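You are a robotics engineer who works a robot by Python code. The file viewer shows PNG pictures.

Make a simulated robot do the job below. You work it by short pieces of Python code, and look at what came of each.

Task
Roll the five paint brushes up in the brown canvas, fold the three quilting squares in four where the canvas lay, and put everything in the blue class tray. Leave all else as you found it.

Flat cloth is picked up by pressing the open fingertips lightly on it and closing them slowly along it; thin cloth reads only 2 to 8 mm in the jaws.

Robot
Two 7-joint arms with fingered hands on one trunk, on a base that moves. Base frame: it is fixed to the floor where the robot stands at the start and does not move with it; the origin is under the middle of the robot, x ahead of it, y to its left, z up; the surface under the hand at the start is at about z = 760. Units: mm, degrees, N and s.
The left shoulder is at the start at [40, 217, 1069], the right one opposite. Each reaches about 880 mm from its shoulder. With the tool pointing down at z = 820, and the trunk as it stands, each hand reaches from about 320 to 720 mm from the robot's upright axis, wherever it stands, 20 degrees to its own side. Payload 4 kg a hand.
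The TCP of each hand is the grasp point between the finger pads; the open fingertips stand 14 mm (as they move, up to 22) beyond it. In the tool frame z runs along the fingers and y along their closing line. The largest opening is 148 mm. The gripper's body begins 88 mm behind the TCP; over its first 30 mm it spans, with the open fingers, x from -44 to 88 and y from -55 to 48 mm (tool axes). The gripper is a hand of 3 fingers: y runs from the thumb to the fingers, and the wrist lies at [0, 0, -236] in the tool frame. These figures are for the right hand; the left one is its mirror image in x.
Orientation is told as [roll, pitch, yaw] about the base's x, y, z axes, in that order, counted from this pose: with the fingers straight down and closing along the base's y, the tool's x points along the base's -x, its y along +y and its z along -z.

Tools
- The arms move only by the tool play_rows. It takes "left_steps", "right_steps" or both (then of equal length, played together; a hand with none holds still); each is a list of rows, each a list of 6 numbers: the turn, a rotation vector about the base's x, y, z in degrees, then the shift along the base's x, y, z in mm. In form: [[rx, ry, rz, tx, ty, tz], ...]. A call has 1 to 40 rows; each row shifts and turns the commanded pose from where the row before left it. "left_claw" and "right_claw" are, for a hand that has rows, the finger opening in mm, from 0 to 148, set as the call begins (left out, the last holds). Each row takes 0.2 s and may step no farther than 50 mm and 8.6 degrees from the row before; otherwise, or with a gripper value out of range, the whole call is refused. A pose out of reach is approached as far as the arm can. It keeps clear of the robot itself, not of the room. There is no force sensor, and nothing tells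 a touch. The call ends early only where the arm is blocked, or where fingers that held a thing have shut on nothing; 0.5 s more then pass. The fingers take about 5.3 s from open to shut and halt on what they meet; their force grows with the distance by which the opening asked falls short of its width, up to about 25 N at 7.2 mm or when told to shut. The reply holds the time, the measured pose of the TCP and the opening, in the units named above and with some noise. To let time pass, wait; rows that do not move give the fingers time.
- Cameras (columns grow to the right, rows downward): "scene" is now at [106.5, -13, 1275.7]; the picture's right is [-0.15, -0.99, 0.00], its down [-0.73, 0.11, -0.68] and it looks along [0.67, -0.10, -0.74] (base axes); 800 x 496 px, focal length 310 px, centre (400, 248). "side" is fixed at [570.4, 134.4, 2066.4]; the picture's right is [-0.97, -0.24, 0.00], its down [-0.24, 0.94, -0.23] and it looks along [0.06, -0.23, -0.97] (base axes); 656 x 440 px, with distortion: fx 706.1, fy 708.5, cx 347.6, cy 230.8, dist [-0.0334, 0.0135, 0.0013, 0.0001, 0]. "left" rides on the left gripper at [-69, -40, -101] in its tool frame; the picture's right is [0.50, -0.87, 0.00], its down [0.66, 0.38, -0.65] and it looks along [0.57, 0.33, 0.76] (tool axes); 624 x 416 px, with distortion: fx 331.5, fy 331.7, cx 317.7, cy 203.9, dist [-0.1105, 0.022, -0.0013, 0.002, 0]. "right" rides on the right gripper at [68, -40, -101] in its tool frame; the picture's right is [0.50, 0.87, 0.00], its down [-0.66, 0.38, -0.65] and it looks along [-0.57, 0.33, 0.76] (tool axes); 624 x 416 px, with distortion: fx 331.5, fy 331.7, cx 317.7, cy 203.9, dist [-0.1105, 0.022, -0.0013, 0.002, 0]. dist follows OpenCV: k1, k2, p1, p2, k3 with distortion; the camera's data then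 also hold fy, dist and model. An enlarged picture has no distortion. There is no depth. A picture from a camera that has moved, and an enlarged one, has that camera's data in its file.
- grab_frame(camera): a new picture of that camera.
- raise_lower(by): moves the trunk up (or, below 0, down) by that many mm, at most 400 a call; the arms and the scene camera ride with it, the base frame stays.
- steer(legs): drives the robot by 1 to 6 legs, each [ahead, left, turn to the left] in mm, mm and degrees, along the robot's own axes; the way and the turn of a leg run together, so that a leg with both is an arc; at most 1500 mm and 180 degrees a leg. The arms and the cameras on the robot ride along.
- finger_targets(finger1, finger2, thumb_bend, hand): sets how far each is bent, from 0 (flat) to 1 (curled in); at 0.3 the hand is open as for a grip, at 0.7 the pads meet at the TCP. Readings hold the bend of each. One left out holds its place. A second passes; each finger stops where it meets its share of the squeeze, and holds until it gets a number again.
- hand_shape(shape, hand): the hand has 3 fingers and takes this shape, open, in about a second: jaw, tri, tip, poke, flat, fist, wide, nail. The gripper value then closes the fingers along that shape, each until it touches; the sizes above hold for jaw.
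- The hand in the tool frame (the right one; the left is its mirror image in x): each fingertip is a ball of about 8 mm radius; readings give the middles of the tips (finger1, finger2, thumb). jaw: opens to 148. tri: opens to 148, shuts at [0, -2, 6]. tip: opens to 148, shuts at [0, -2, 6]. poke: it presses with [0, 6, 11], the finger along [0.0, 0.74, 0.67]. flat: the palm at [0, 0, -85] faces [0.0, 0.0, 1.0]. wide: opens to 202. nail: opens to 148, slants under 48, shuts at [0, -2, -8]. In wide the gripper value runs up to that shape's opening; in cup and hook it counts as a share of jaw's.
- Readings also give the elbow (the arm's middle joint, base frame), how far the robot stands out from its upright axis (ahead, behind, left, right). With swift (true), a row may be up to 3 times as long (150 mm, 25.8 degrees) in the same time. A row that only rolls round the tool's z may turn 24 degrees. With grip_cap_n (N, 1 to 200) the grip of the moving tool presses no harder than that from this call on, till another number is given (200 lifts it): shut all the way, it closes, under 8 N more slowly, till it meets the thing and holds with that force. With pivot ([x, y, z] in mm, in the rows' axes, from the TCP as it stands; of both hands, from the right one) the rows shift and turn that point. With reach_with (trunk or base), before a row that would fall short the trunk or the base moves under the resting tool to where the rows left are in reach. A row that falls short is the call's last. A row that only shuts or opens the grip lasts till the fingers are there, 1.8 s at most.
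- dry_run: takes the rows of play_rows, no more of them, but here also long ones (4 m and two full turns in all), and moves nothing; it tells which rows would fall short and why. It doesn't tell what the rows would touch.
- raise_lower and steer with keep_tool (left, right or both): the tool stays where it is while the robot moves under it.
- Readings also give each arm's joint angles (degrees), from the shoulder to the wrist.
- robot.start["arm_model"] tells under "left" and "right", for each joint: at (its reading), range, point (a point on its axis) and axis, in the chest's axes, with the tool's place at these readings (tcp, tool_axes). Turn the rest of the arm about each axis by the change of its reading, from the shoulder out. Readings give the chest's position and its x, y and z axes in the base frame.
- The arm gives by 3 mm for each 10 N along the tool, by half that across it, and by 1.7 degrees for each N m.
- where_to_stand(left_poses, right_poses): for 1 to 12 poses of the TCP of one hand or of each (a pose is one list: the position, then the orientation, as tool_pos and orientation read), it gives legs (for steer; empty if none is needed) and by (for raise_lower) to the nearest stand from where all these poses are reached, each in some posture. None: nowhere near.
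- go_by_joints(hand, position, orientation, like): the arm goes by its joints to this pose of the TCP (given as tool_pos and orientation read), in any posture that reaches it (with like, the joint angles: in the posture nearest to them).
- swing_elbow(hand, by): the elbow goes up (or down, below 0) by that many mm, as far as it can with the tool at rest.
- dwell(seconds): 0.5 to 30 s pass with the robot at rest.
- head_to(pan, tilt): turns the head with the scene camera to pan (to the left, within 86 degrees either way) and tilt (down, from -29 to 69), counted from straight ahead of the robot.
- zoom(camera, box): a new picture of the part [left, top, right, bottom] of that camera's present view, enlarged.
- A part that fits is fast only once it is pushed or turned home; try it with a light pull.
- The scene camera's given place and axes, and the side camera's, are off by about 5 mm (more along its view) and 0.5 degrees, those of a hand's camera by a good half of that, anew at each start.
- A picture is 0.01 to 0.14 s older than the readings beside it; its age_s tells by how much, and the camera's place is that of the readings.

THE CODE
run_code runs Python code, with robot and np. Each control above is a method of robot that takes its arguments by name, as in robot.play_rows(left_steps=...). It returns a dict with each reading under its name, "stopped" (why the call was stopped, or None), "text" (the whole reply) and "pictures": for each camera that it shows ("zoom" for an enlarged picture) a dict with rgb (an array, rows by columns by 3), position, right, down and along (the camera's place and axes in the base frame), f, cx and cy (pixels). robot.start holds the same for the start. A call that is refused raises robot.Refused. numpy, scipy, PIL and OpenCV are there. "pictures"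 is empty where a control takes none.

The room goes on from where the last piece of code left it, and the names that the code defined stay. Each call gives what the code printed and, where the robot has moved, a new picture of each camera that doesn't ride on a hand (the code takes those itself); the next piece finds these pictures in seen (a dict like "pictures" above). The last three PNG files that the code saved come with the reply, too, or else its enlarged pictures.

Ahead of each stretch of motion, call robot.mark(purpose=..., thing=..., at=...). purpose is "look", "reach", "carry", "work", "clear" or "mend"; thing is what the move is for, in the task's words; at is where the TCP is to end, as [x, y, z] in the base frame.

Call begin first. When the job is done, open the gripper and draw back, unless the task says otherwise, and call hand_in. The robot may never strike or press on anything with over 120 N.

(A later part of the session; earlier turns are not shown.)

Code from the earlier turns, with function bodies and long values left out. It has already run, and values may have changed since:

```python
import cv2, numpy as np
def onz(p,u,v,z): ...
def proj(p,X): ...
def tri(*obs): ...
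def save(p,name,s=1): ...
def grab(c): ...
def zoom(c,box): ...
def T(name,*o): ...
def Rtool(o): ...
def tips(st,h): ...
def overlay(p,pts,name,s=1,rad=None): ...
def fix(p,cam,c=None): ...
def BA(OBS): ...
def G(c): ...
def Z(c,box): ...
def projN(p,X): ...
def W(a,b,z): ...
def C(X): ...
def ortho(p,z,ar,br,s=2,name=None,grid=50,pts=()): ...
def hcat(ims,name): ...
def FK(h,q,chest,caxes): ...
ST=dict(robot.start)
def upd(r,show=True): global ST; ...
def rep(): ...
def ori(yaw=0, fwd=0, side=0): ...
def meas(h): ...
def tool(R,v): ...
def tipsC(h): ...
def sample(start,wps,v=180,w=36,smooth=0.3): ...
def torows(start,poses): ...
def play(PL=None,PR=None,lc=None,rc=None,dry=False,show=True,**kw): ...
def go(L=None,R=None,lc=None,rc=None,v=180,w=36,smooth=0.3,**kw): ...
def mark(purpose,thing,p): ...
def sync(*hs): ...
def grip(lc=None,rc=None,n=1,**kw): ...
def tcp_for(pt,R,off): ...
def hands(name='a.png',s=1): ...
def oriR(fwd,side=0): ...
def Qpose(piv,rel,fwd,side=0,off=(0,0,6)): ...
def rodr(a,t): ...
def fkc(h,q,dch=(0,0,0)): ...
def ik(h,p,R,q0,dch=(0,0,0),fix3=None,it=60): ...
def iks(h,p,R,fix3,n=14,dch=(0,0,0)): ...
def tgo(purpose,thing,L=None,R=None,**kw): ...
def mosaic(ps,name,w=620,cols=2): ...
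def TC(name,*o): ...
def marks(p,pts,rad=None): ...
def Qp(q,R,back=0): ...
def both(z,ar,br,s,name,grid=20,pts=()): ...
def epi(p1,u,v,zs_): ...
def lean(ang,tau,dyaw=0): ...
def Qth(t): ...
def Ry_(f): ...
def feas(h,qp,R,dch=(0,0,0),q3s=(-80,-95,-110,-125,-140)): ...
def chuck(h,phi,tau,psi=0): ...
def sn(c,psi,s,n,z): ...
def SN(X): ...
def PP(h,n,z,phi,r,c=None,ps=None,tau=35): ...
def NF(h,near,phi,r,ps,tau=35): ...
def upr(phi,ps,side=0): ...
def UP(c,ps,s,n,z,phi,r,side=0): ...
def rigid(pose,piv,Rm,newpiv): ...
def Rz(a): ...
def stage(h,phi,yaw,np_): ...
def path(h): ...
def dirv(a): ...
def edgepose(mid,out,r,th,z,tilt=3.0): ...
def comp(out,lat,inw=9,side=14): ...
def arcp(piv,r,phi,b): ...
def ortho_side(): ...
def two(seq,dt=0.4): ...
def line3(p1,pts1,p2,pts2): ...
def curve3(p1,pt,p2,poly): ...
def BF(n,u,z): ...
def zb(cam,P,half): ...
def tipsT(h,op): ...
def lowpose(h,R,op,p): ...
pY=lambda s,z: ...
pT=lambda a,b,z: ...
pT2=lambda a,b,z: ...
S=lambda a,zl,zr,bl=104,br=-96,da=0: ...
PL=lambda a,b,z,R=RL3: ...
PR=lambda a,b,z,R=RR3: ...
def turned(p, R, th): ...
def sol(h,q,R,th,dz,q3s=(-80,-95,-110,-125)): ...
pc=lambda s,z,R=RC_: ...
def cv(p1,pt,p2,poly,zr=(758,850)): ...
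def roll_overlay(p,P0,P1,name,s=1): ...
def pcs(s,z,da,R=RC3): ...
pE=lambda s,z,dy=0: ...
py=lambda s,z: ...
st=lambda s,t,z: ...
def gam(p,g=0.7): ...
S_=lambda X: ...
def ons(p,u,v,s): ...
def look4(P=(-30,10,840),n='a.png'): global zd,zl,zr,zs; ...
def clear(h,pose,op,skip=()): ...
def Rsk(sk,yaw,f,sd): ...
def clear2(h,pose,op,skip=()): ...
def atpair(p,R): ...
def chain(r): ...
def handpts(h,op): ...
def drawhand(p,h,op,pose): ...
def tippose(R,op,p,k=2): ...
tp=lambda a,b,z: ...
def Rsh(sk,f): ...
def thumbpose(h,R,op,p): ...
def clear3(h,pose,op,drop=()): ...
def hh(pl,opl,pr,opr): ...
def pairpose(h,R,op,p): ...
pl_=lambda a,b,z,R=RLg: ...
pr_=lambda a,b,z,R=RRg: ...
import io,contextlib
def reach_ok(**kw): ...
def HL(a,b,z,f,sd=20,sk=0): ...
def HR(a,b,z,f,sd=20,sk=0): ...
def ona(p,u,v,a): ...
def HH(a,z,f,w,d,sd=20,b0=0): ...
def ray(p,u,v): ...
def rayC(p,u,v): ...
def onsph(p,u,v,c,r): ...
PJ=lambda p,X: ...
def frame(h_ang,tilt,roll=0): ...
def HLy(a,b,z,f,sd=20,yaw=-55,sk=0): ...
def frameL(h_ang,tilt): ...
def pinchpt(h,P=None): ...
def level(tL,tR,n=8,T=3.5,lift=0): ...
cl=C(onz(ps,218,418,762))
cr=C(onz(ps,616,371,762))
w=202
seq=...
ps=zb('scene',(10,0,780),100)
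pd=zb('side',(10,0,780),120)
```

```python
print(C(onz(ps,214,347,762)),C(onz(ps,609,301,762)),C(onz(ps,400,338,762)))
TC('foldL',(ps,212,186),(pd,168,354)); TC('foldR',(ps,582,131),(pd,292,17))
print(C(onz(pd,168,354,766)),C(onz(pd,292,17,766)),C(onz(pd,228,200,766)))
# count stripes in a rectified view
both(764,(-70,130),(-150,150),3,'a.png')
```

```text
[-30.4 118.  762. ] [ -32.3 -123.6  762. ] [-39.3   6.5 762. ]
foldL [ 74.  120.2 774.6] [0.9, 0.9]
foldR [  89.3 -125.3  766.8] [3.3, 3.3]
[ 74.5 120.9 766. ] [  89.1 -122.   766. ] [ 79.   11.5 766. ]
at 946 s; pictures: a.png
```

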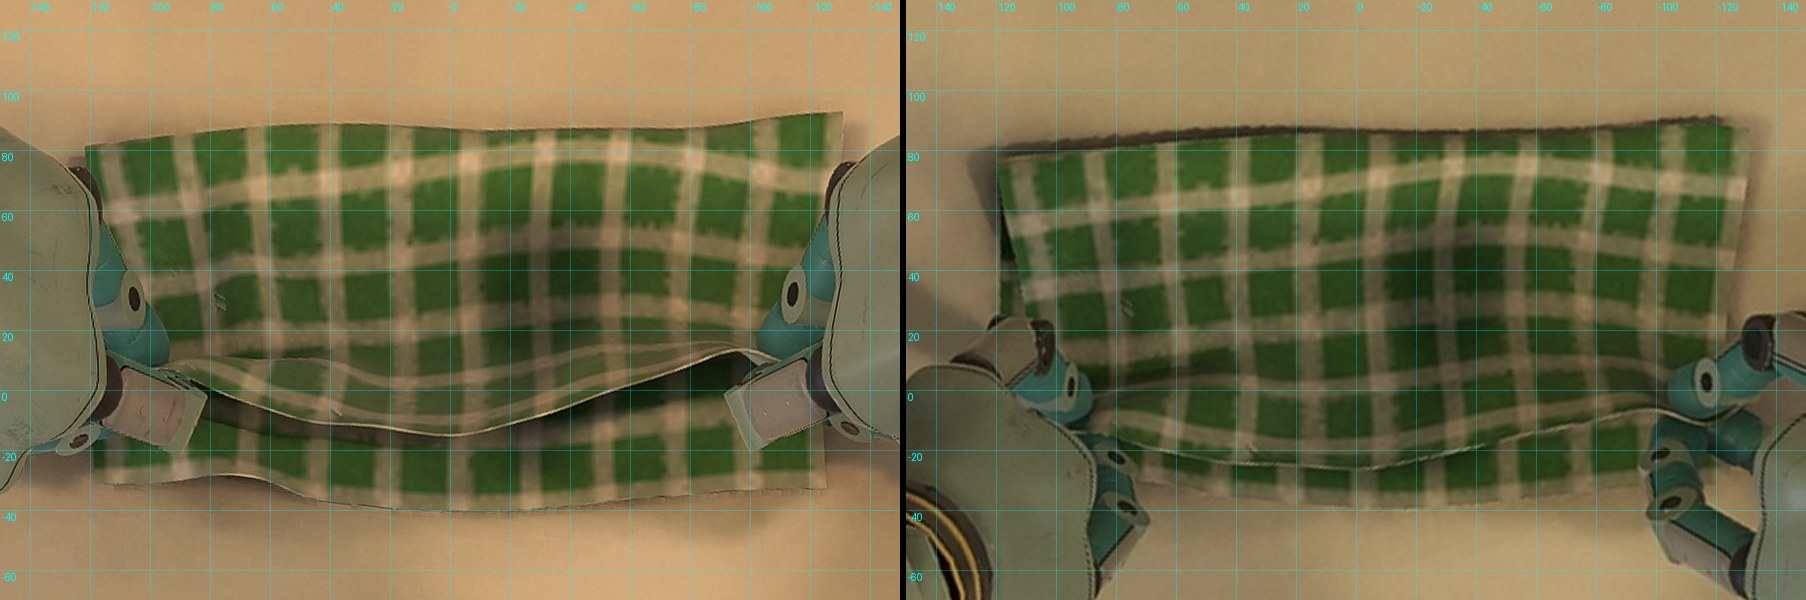

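```python
def H2(al,bl,ar,br,z,f,d,sd=20): return (HL(al,bl,z+0.5,f,sd),HR(ar,br,z,f,sd),d)
s1=[H2(-7,101,-12,-106,777,18,0.9)]
s2=[H2(-9,101,-14,-106,781,18,0.5),H2(-22,106,-27,-111,785,18,0.6),H2(-42,118,-47,-123,805,14,0.5),H2(-45,125,-45,-130,850,8,0.5)]
print(reach_ok(**two(s1+s2)))
tgo('work','green quilting square',**two(s1),smooth=0.3,grip_cap_n=7)
ps=zb('scene',(10,0,780),100); pd=zb('side',(10,0,780),120); pl,pr=G('left'),G('right')
tgo('clear','green quilting square',**two(s2),smooth=0.3,lc=26,rc=26)
mosaic([ps,pd,pl,pr],'b.png'); both(764,(-70,130),(-150,150),3,'a.png')
```

```text
True
left [ -7.7 102.4 784.4] err [ 1.  -0.7  1.5] [ 0.  -0.4  0.3] grip 0.0 tipz [774.6 776.8 779.2] q [  73   33 -120  102 -152   42   84] elb [-144.  400. 1161.]
right [ -12.8 -108.9  782.9] err [ 0.9 -0.9  0.5] [ 0.2 -0.2 -0.2] grip 0.0 tipz [773.3 775.3 777.7] q [  72   37 -120  105 -154   42   85] elb [-145. -409. 1160.]
left [-45.1 126.8 857.2] err [ 0.7 -0.2  1.1] [-0.2 -0.2  0.2] grip 27.6 tipz [845.1 857.3 854.5] q [  87   38 -126  113 -128   42   74] elb [-145.  429. 1238.]
right [ -44.5 -132.8  855.8] err [ 1.3 -0.7  0.2] [-0.   0.1 -0.2] grip 27.0 tipz [842.5 854.8 853.1] q [  85   42 -123  114 -129   44   72] elb [-148. -438. 1229.]
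at 951 s; pictures: scene, side, b.png, a.png
```

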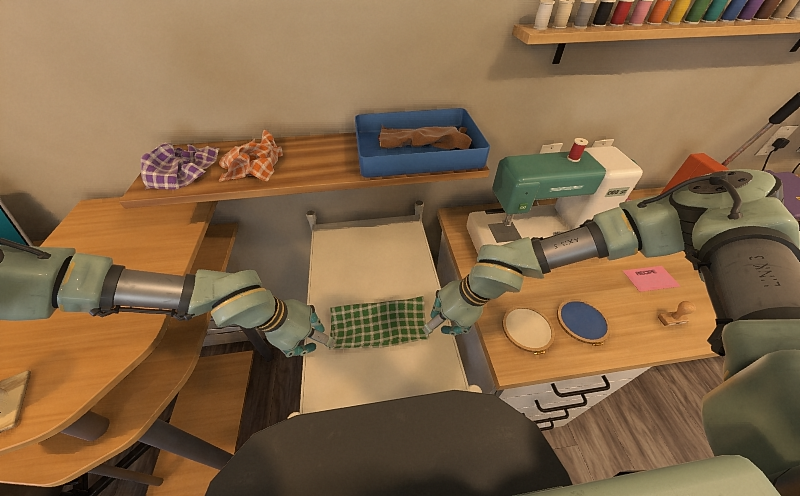

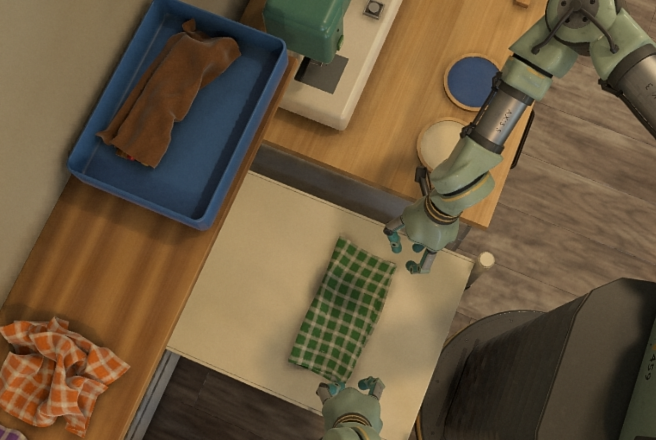

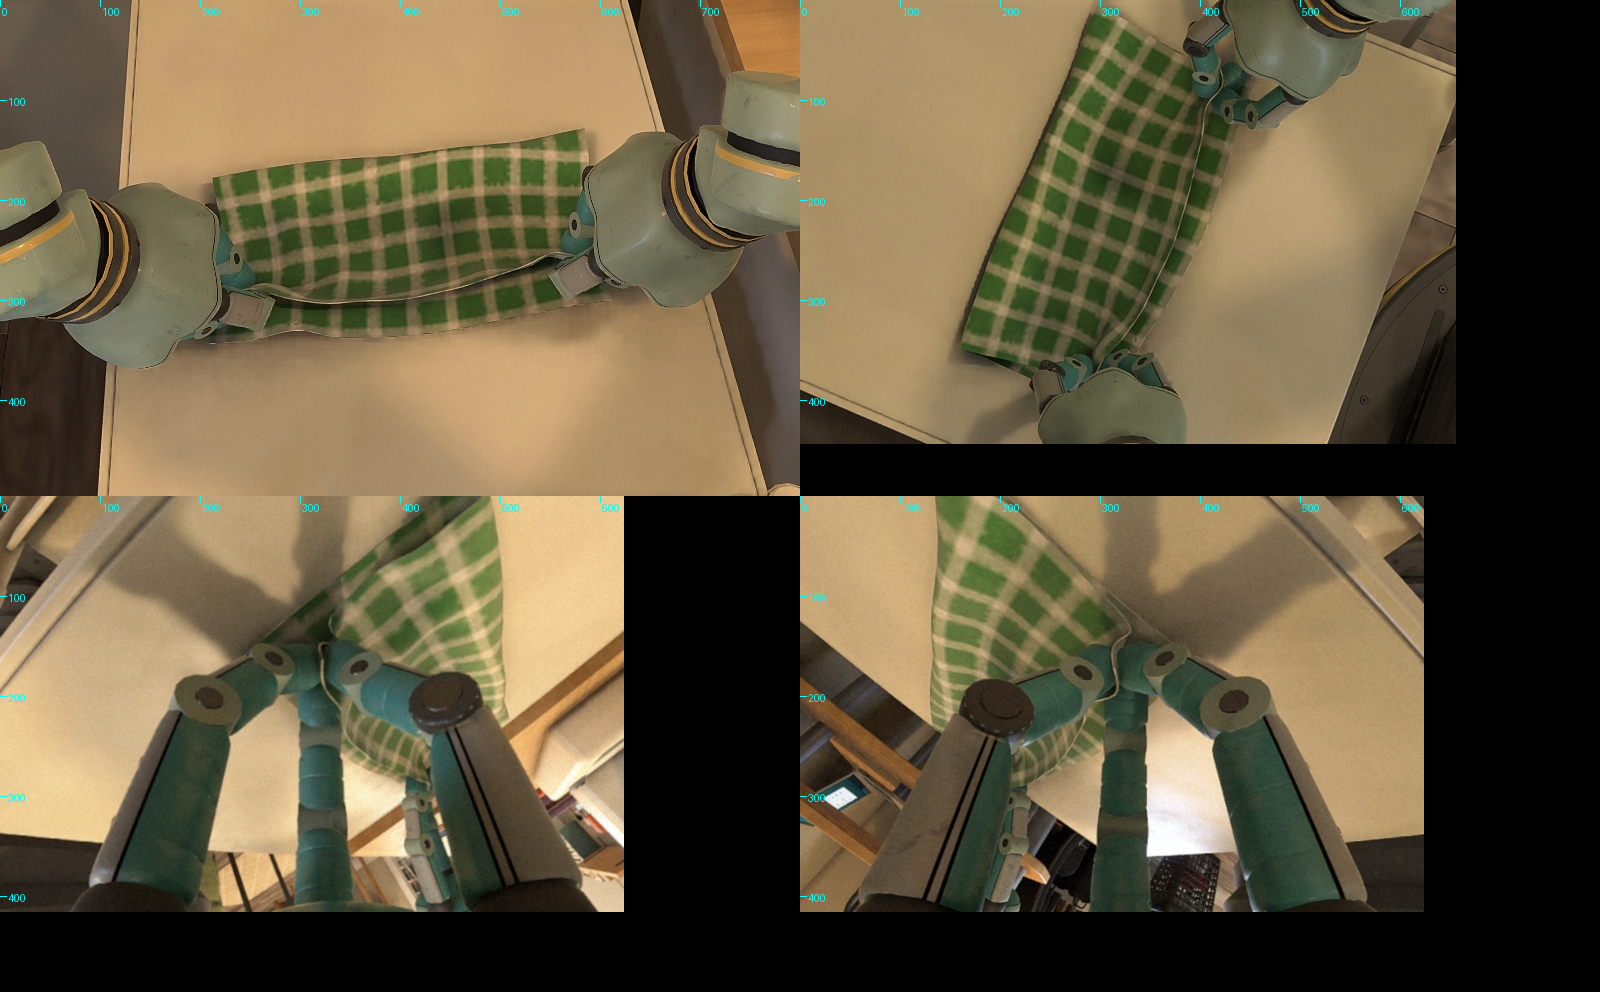

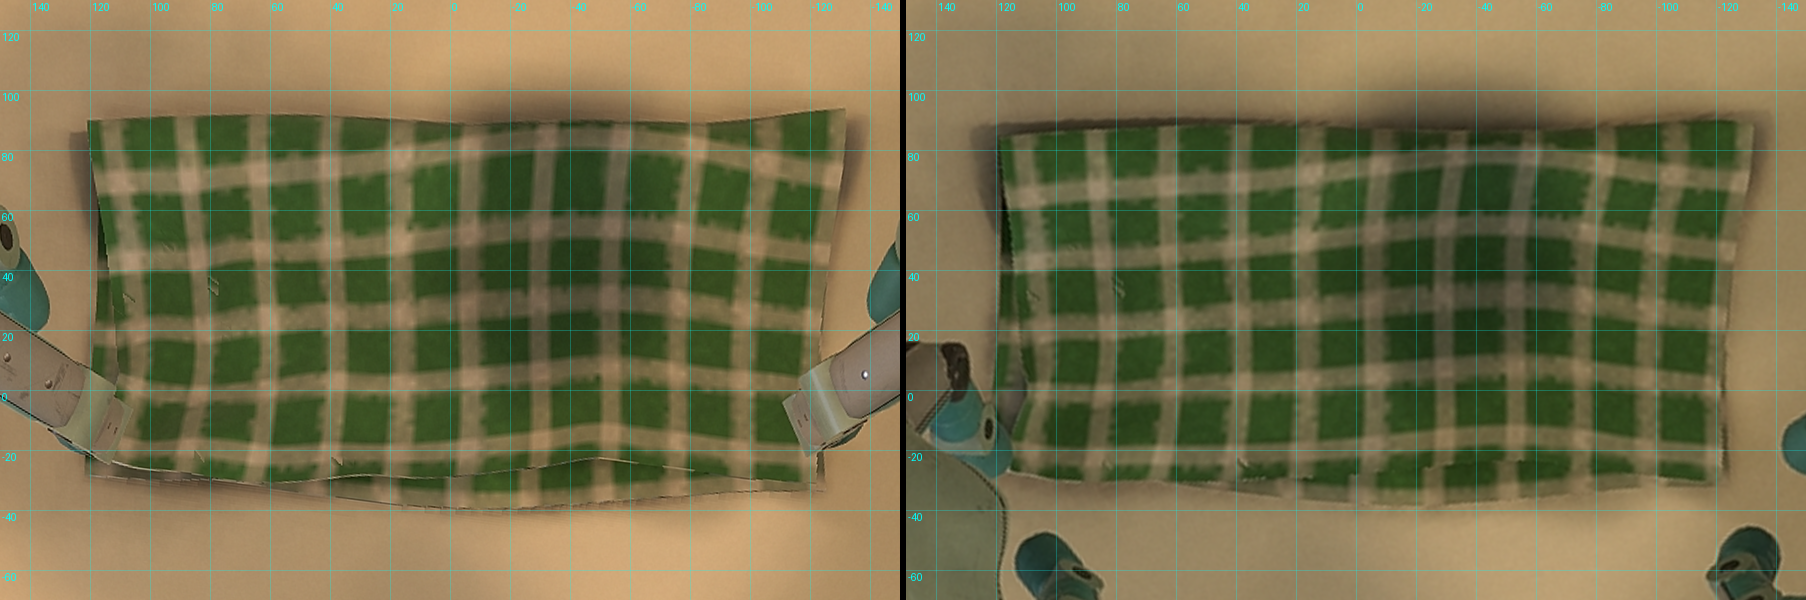

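```python
pr=G('right'); pl=G('left'); mosaic([pl,pr,zb('scene',(30,-100,765),45),zb('side',(30,-100,765),50)],'a.png')
```

```text
at 951 s; pictures: a.png
```

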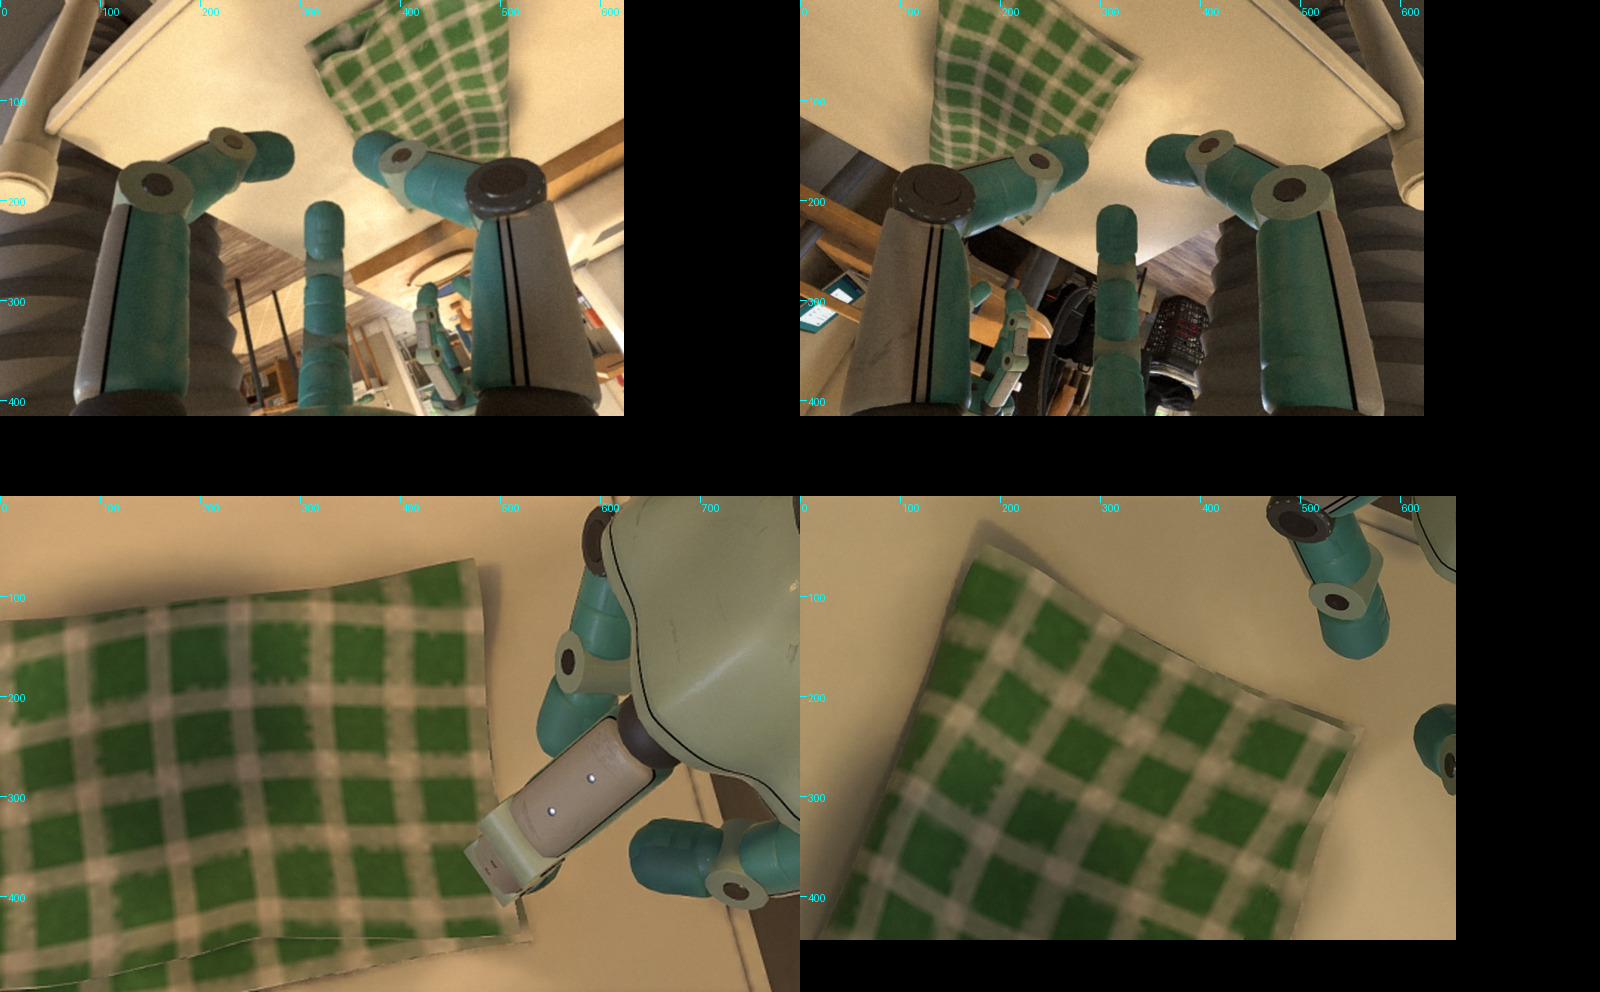

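```python
E=edgepose((27,-110),270,28,30,768.0,3)
up=lambda P,dz,da=0,db=0:(P[0]+np.array([da,db,dz]),P[1])
Lw=Qp((10,255,930),ori(90,10,-20))
print(hh(Lw,40,Qp((28,108,780),ori(120,0,-20)),0))
tgo('reach','green quilting square',L=[Lw+(130,)],R=[up(E,22)+(110,),up(E,6)+(45,),E+(15,)],rc=40,grip_cap_n=200)
print(tipsC('right'))
ps=zb('scene',(30,-100,765),55); pd=zb('side',(30,-100,765),60); mosaic([ps,pd,G('right')],'a.png')
```

```text
6
left [ 10.3 257.3 936. ] err [1.3 0.2 0.4] [-0.2  0.2  0. ] grip 27.6 tipz [923.6 935.8 933.9] q [  97   55 -122  106  -98   49   30] elb [-216.  505. 1284.]
right [  28.7 -123.1  776.1] err [1.7 0.5 1.4] [ 0.1 -0.   0.1] grip 41.0 tipz [771.8 769.6 769.4] q [  81   17 -128   79 -109   59   22] elb [ -84. -292. 1199.]
[[  29.3 -151.1  771.8]
 [   4.5 -109.7  769.6]
 [  53.  -109.1  769.4]]
at 955 s; pictures: scene, side, a.png
```

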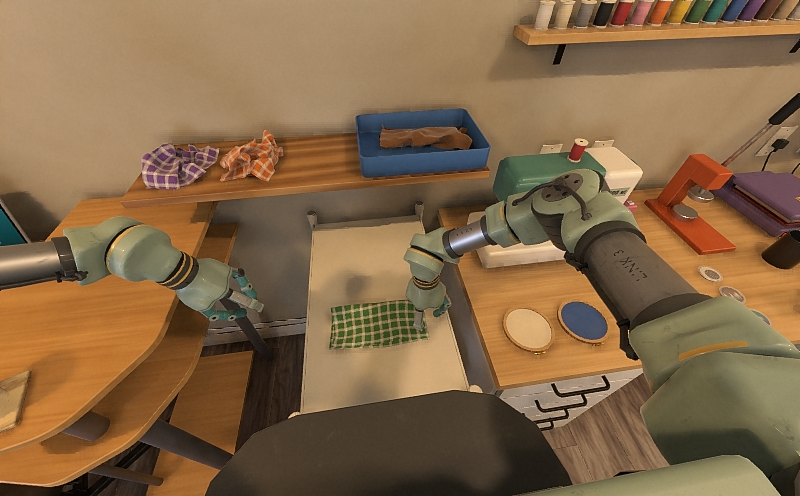

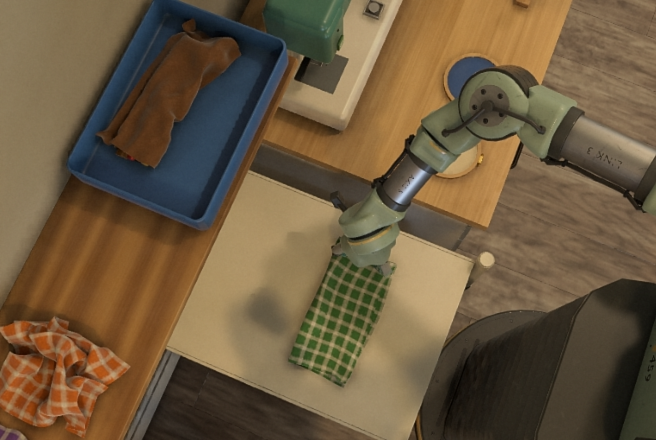

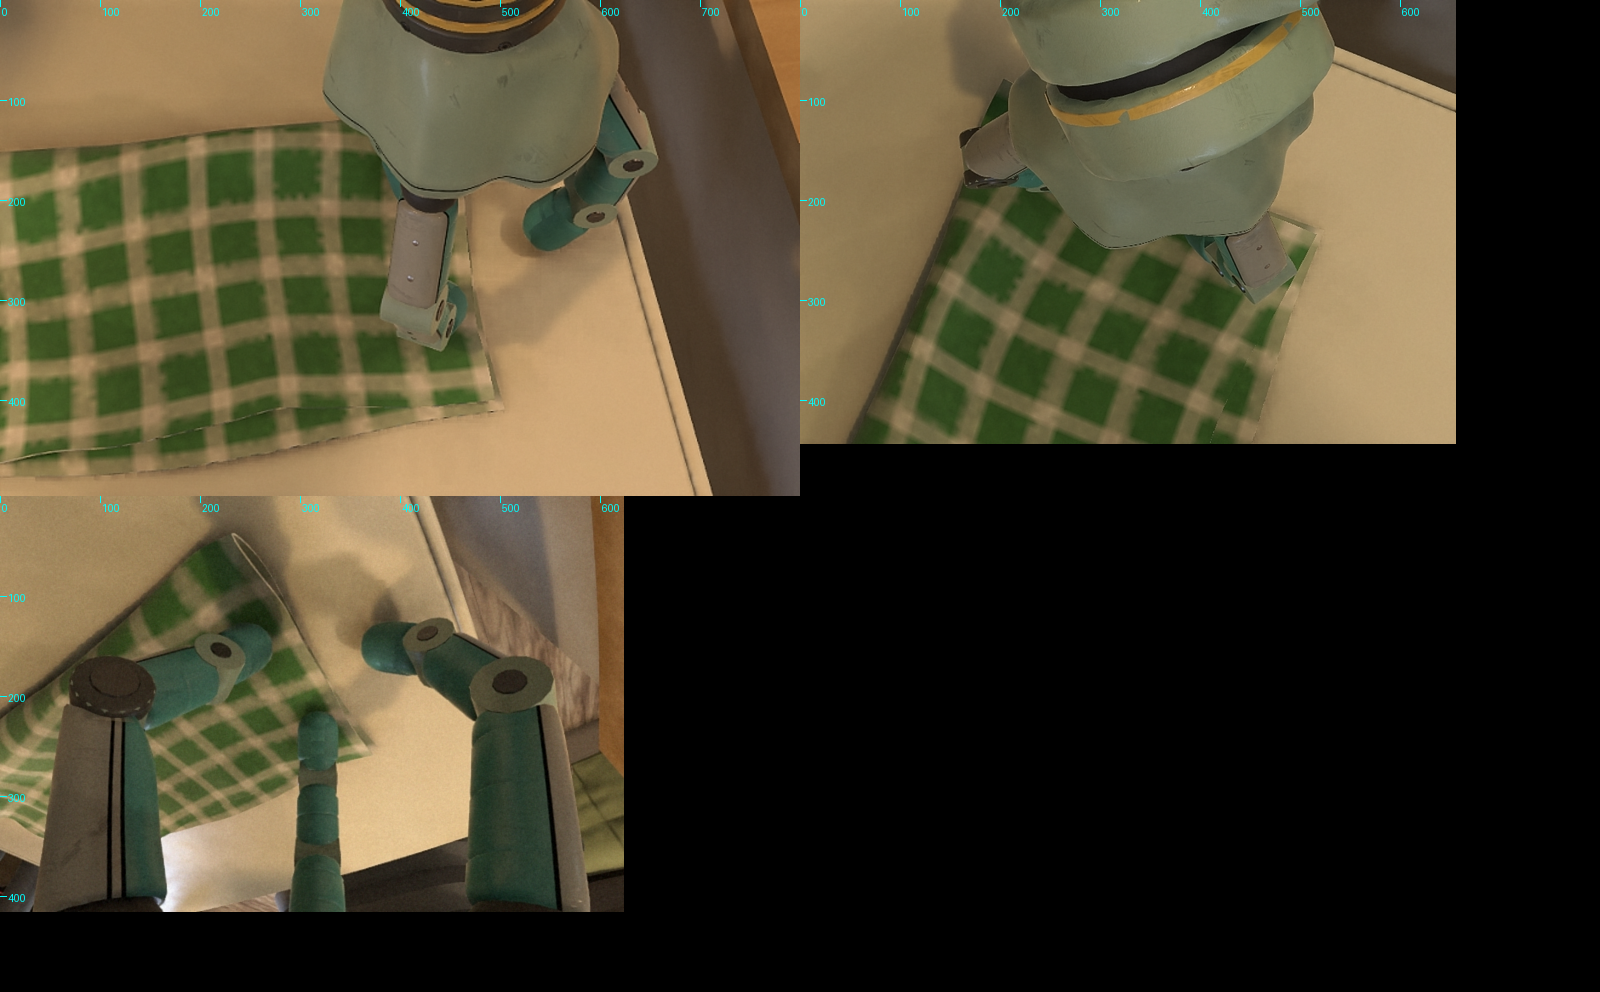

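```python
E2=up(E,0,0,9)
tgo('reach','green quilting square',R=[E2+(6.5,),('wait',0.2)],rc=0,smooth=0.1,grip_cap_n=200)
print(ST['right_fingertips']); p0=G('right')
tgo('work','green quilting square',R=[up(E2,10,0,1)+(25,),up(E2,34,0,10)+(50,)],grip_cap_n=8)
print(ST['right_fingertips'])
ps=zb('scene',(30,-90,775),60); pd=zb('side',(30,-90,775),70); mosaic([ps,pd,p0,G('right')],'a.png')
```

```text
right [  28.6 -115.8  776.2] err [ 1.6 -1.1  1.5] [-0.  -0.1  0.1] grip 0.0 tipz [769.5 769.1 770. ] q [  81   16 -128   79 -109   60   23] elb [ -83. -286. 1199.]
[[6.3, 3.0, 7.1], [-9.9, 6.0, 6.8], [0.3, -5.2, 6.1]]
right [  28.7 -105.5  809. ] err [ 1.7 -0.8  0.3] [ 0.  -0.1  0.1] grip 0.0 tipz [802.8 801.8 801.9] q [  85   16 -128   83 -109   62   24] elb [ -79. -286. 1223.]
[[5.0, 3.3, 6.5], [-10.0, 6.5, 6.9], [-0.6, -6.5, 6.9]]
at 961 s; pictures: scene, side, a.png
```

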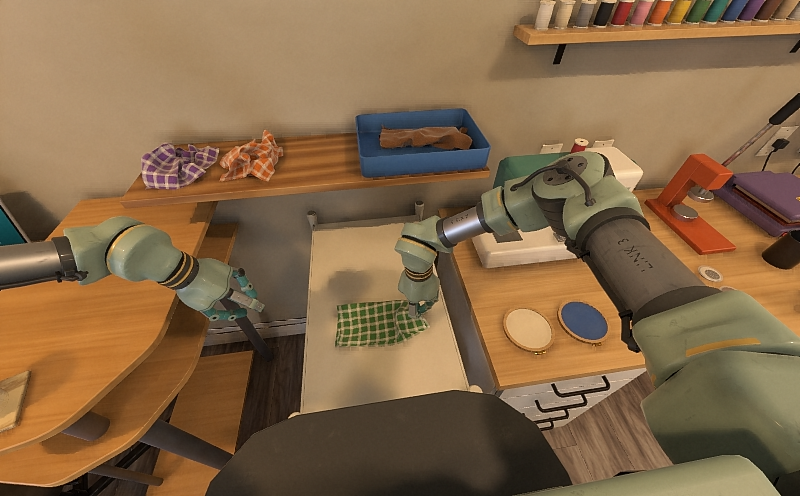

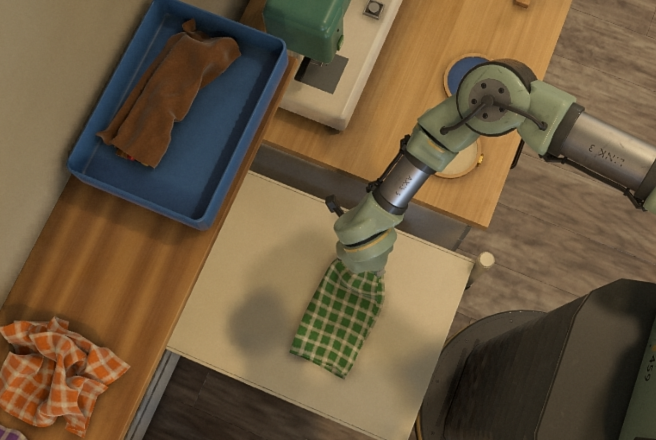

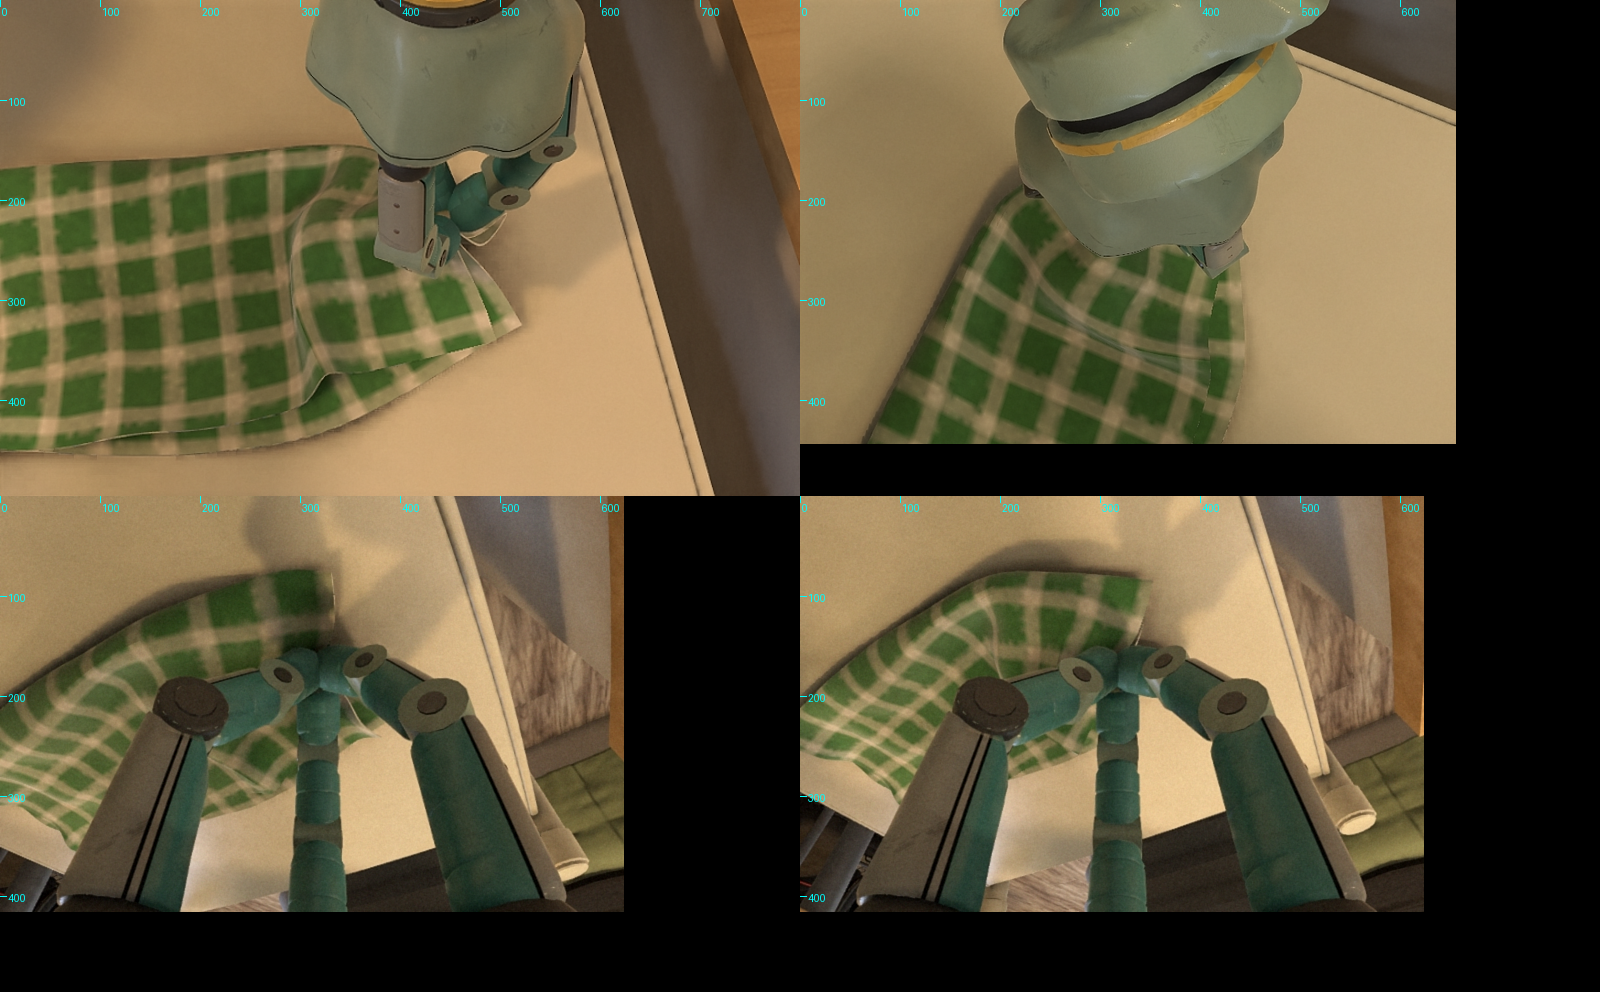

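```python
RF=lambda sd: ori(120,0,-sd)
path=[Qp((27,-82,832),RF(5))+(90,),Qp((27,-38,856),RF(14))+(100,),Qp((27,8,858),RF(24))+(100,)]
rest=[Qp((27,55,832),RF(32)),Qp((27,92,785),RF(38))]
Lw=Qp((-20,350,1050),ori(90,10,-20))
print(hh(Lw,40,rest[-1],0),reach_ok(L=[Lw],R=path+rest))
tgo('work','green quilting square',L=[Lw+(110,)],R=path,grip_cap_n=8,smooth=0.4)
print(ST['right_fingertips'])
ps=zb('scene',(30,0,810),70); pd=zb('side',(30,0,810),85); mosaic([ps,pd,G('left'),G('right')],'a.png')
```

```text
102 False
left [ -19.2  351.  1055.8] err [ 1.7 -1.   0.2] [-0.2  0.2  0. ] grip 27.6 tipz [1043.4 1055.6 1053.7] q [ 117   70 -123  107  -91   72    7] elb [-308.  555. 1323.]
right [ 27.8   9.6 863.3] err [ 0.8 -0.9 -0.2] [-0.1  0.1  0.1] grip 0.0 tipz [859.8 854.8 855.5] q [  86  -12 -127   60 -111   95   14] elb [ -88. -108. 1227.]
[[5.0, 3.3, 6.5], [-10.0, 6.5, 6.9], [-0.6, -6.5, 6.9]]
at 964 s; pictures: scene, side, a.png
```

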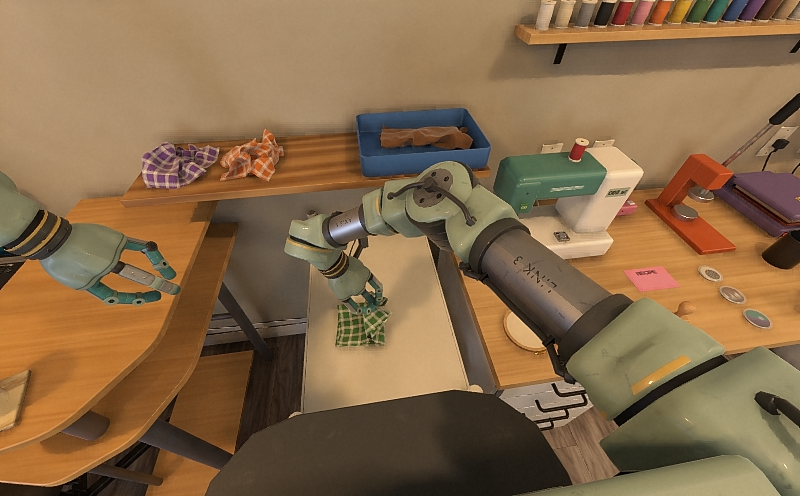

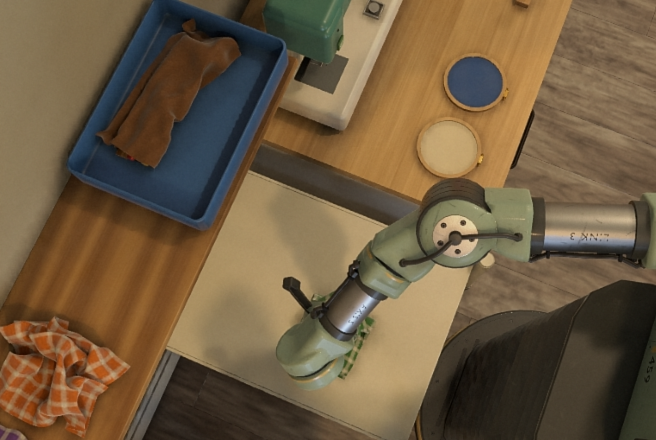

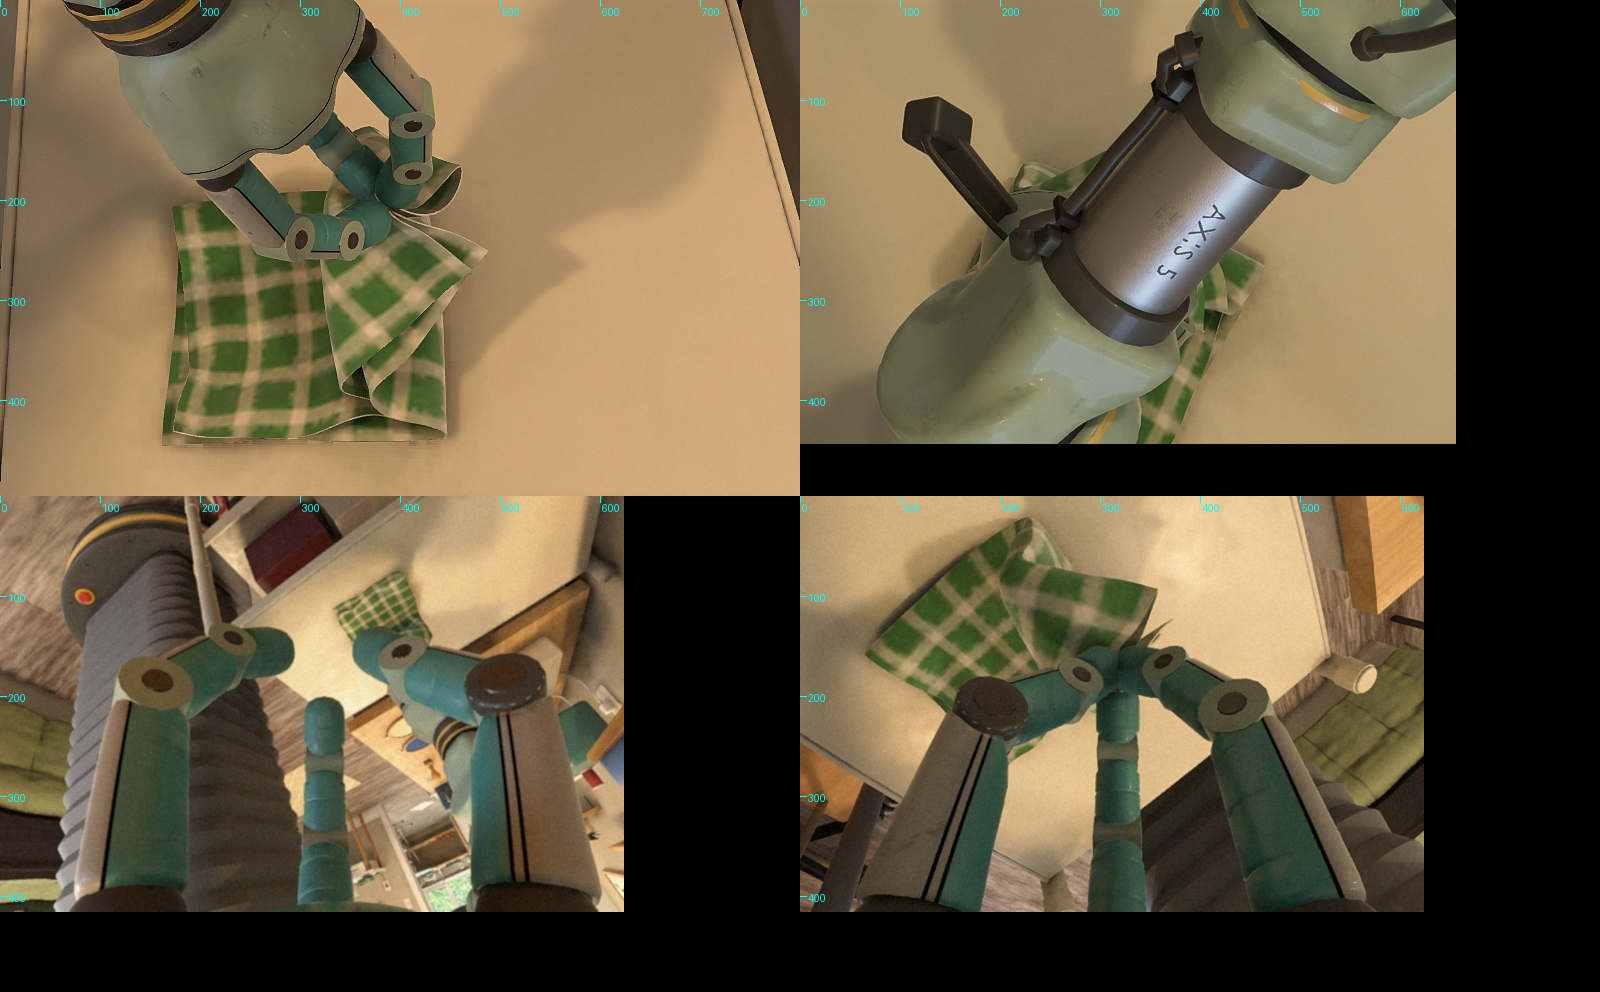

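```python
print(C(onz(ps,163,444,762)),C(onz(ps,172,207,768)),C(onz(ps,447,437,764)))
for sd in (25,32,40,50):
  for f in (0,15):
    Rr=lambda s: ori(120,f,-s)
    with contextlib.redirect_stdout(io.StringIO()): r=go(R=[Qp((27,55,835),Rr((24+sd)/2)),Qp((27,92,790),Rr(sd)),Qp((27,120,795),Rr(sd))],dry=True)
    print(sd,f,r['text'].split('\n')[0][:260])
```

```text
[-22.7 108.1 762. ] [ 91.3 104.1 768. ] [-36.1 -12.1 764. ]
25 0 right hand would fall short: row 3, 4, 5, 6 (row 3: joint 2 at its end (1 is at the shoulder); short by 4.0 mm and 0.0 degrees; no clear posture reaches the last pose from here; it does with the base 71.0 mm ahead and 71.0 to the left; it does with the tool tu
25 15 right hand would fall short: row 5, 6 (row 5: the arm would meet the robot's body; short by 21.0 mm and 0.0 degrees; the last pose is in reach with the trunk moved by -200.0 mm; with reach_with the robot looks for a place from which the rows are in reach)
32 0 right hand would fall short: row 3, 4, 5, 6 (row 3: joint 2 at its end (1 is at the shoulder); short by 19.0 mm and 1.0 degrees; no clear posture reaches the last pose from here; it does with the base 71.0 mm ahead and 71.0 to the left and the trunk moved by -
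32 15 right hand would fall short: row 5, 6, 7 (row 5: the arm would meet the robot's body; short by 24.0 mm and 2.0 degrees; no clear posture reaches the last pose from here; it does with the base 71.0 mm ahead and 71.0 to the left; it does with the tool turned by 
40 0 right hand would fall short: row 3, 4, 5, 6 (row 3: joint 2 at its end (1 is at the shoulder); short by 29.0 mm and 4.0 degrees; no clear posture reaches the last pose from here; it does with the base 71.0 mm ahead and 71.0 to the left and the trunk moved by -
40 15 right hand would fall short: row 4, 5, 6, 7 (row 4: joint 2 at its end (1 is at the shoulder); short by 12.0 mm and 2.0 degrees; no clear posture reaches the last pose from here; it does with the base 71.0 mm ahead and 71.0 to the left and the trunk moved by -
50 0 right hand would fall short: row 2, 3, 4, 5, 6 (row 2: joint 2 at its end (1 is at the shoulder); short by 5.0 mm and 1.0 degrees; no clear posture reaches the last pose from here; it does with the base 141.0 mm ahead and 141.0 to the left; with reach_with the
50 15 right hand would fall short: row 4, 5, 6, 7 (row 4: joint 2 at its end (1 is at the shoulder); short by 22.0 mm and 6.0 degrees; no clear posture reaches the last pose from here; it does with the base 0.0 mm ahead and 100.0 to the left and the trunk moved by -
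at 964 s; pictures: scene, side
```

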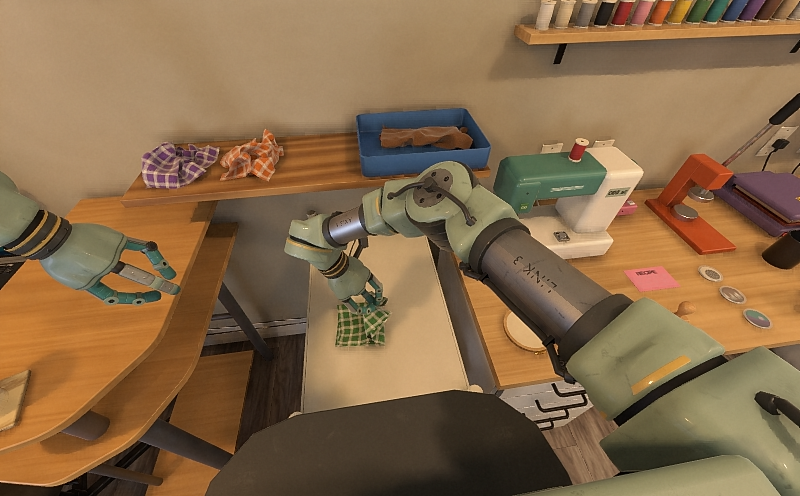

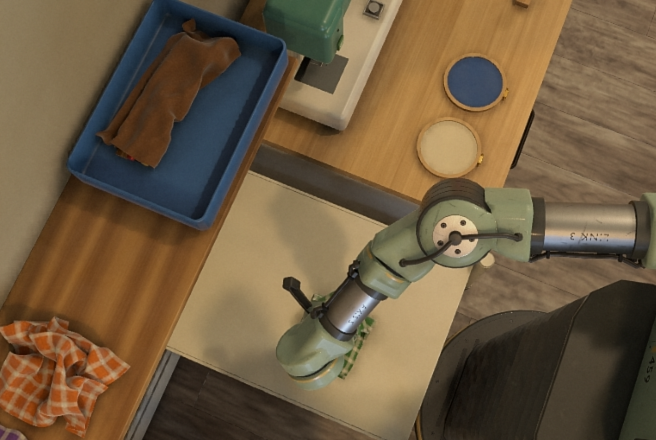

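```python
for sd,f in ((18,10),(14,10),(10,10),(6,10),(10,0)):
    Rr=lambda s: ori(120,f,-s)
    path=[Qp((29,55,835),Rr((24+sd)/2))+(90,),Qp((30,92,790),Rr(sd))+(70,)]
    ok=reach_ok(R=path+[Qp((30,150,792),Rr(max(sd-12,0))),Qp((30,150,830),Rr(0))]); print(sd,f,ok)
    if ok: break
tgo('work','green quilting square',R=path,grip_cap_n=8,smooth=0.4)
ps=zb('scene',(30,50,780),60); pd=zb('side',(30,50,780),75); mosaic([ps,pd,G('left'),G('right')],'a.png')
```

```text
18 10 True
right [ 30.2  92.9 794.9] err [ 1.2 -1.  -0.7] [-0.1  0.   0. ] grip 0.0 tipz [789.8 784.9 789.7] q [  72  -21 -122   43 -126   89   20] elb [-129.  -54. 1152.]
at 966 s; pictures: scene, side, a.png
```

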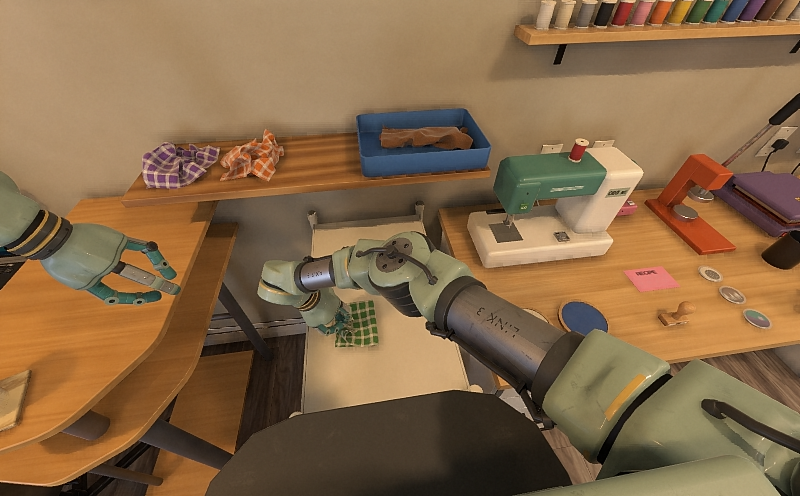

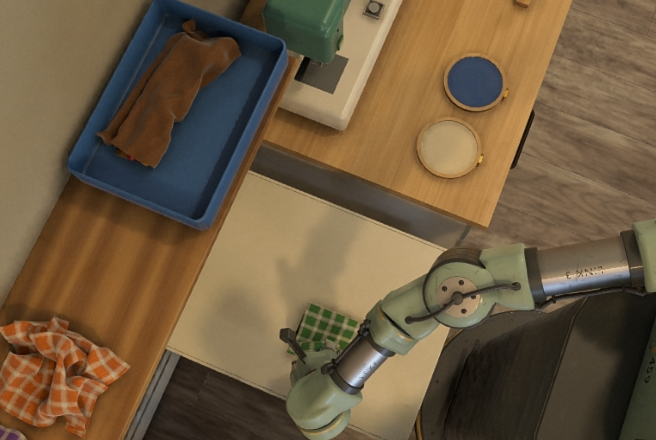

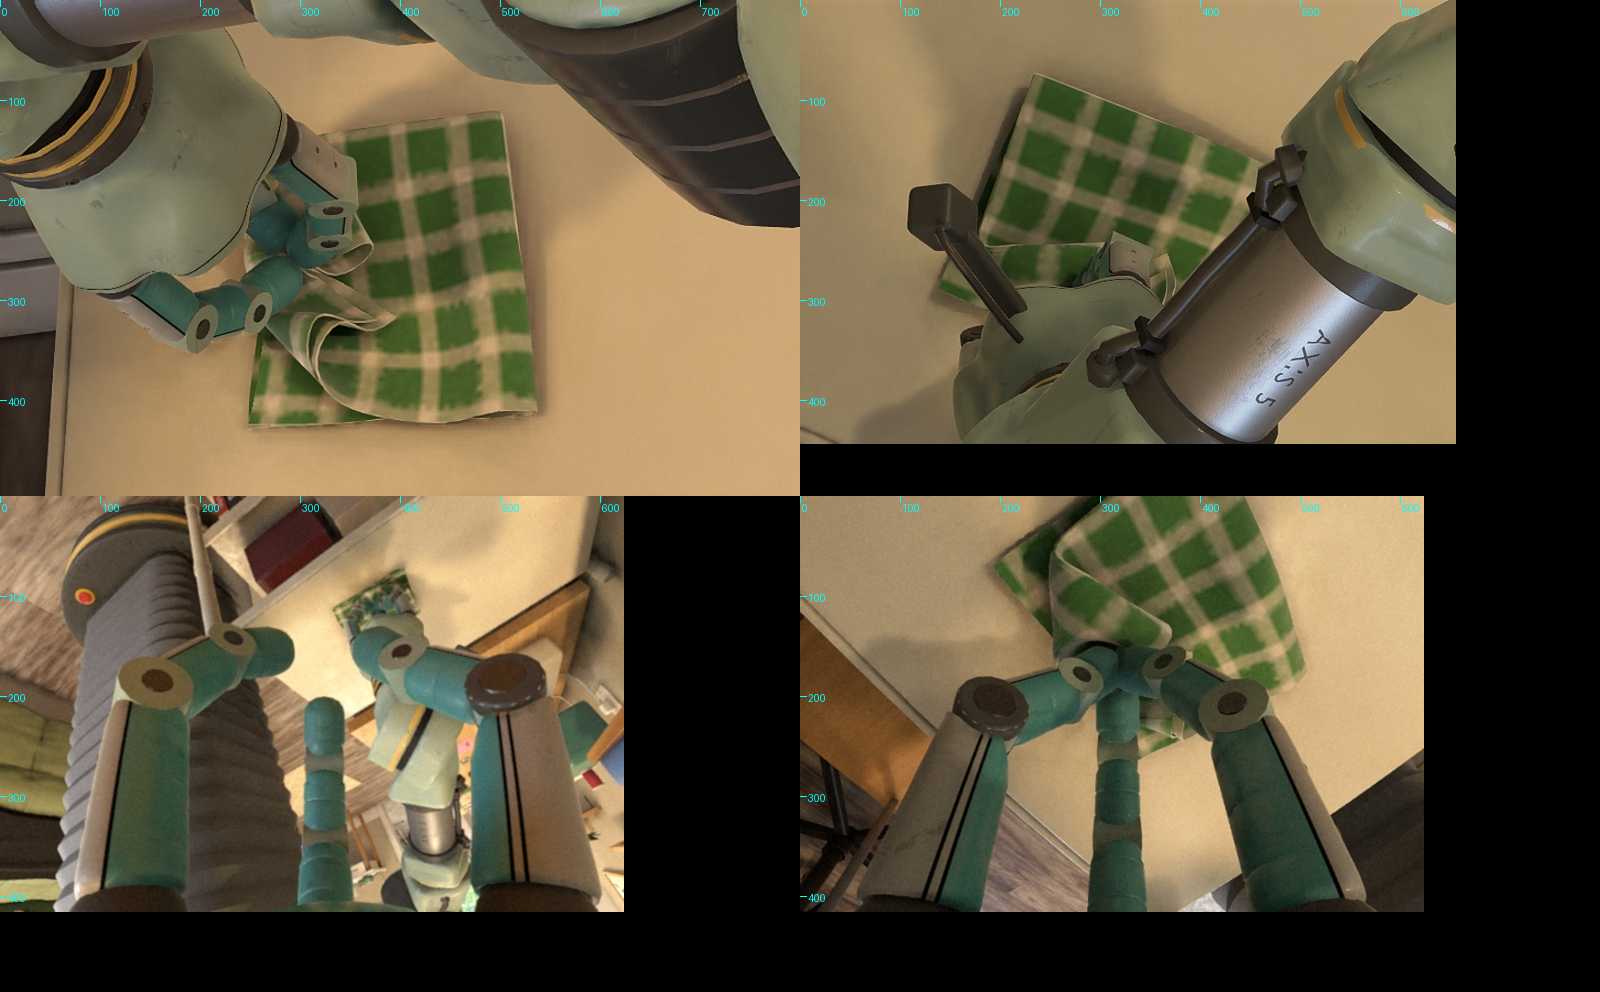

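```python
print(C(onz(ps,249,428,762)),C(onz(ps,502,112,768)),C(onz(ps,538,412,766)),C(onz(pd,235,73,768)),C(onz(pd,140,293,764)))
both(766,(-60,120),(-60,150),4,'a.png')
```

```text
[-24.8 109.1 762. ] [ 95.8   7.2 768. ] [-34.2   3.5 766. ] [ 92.3   7.1 768. ] [ 92.  106.4 764. ]
at 966 s; pictures: a.png
```

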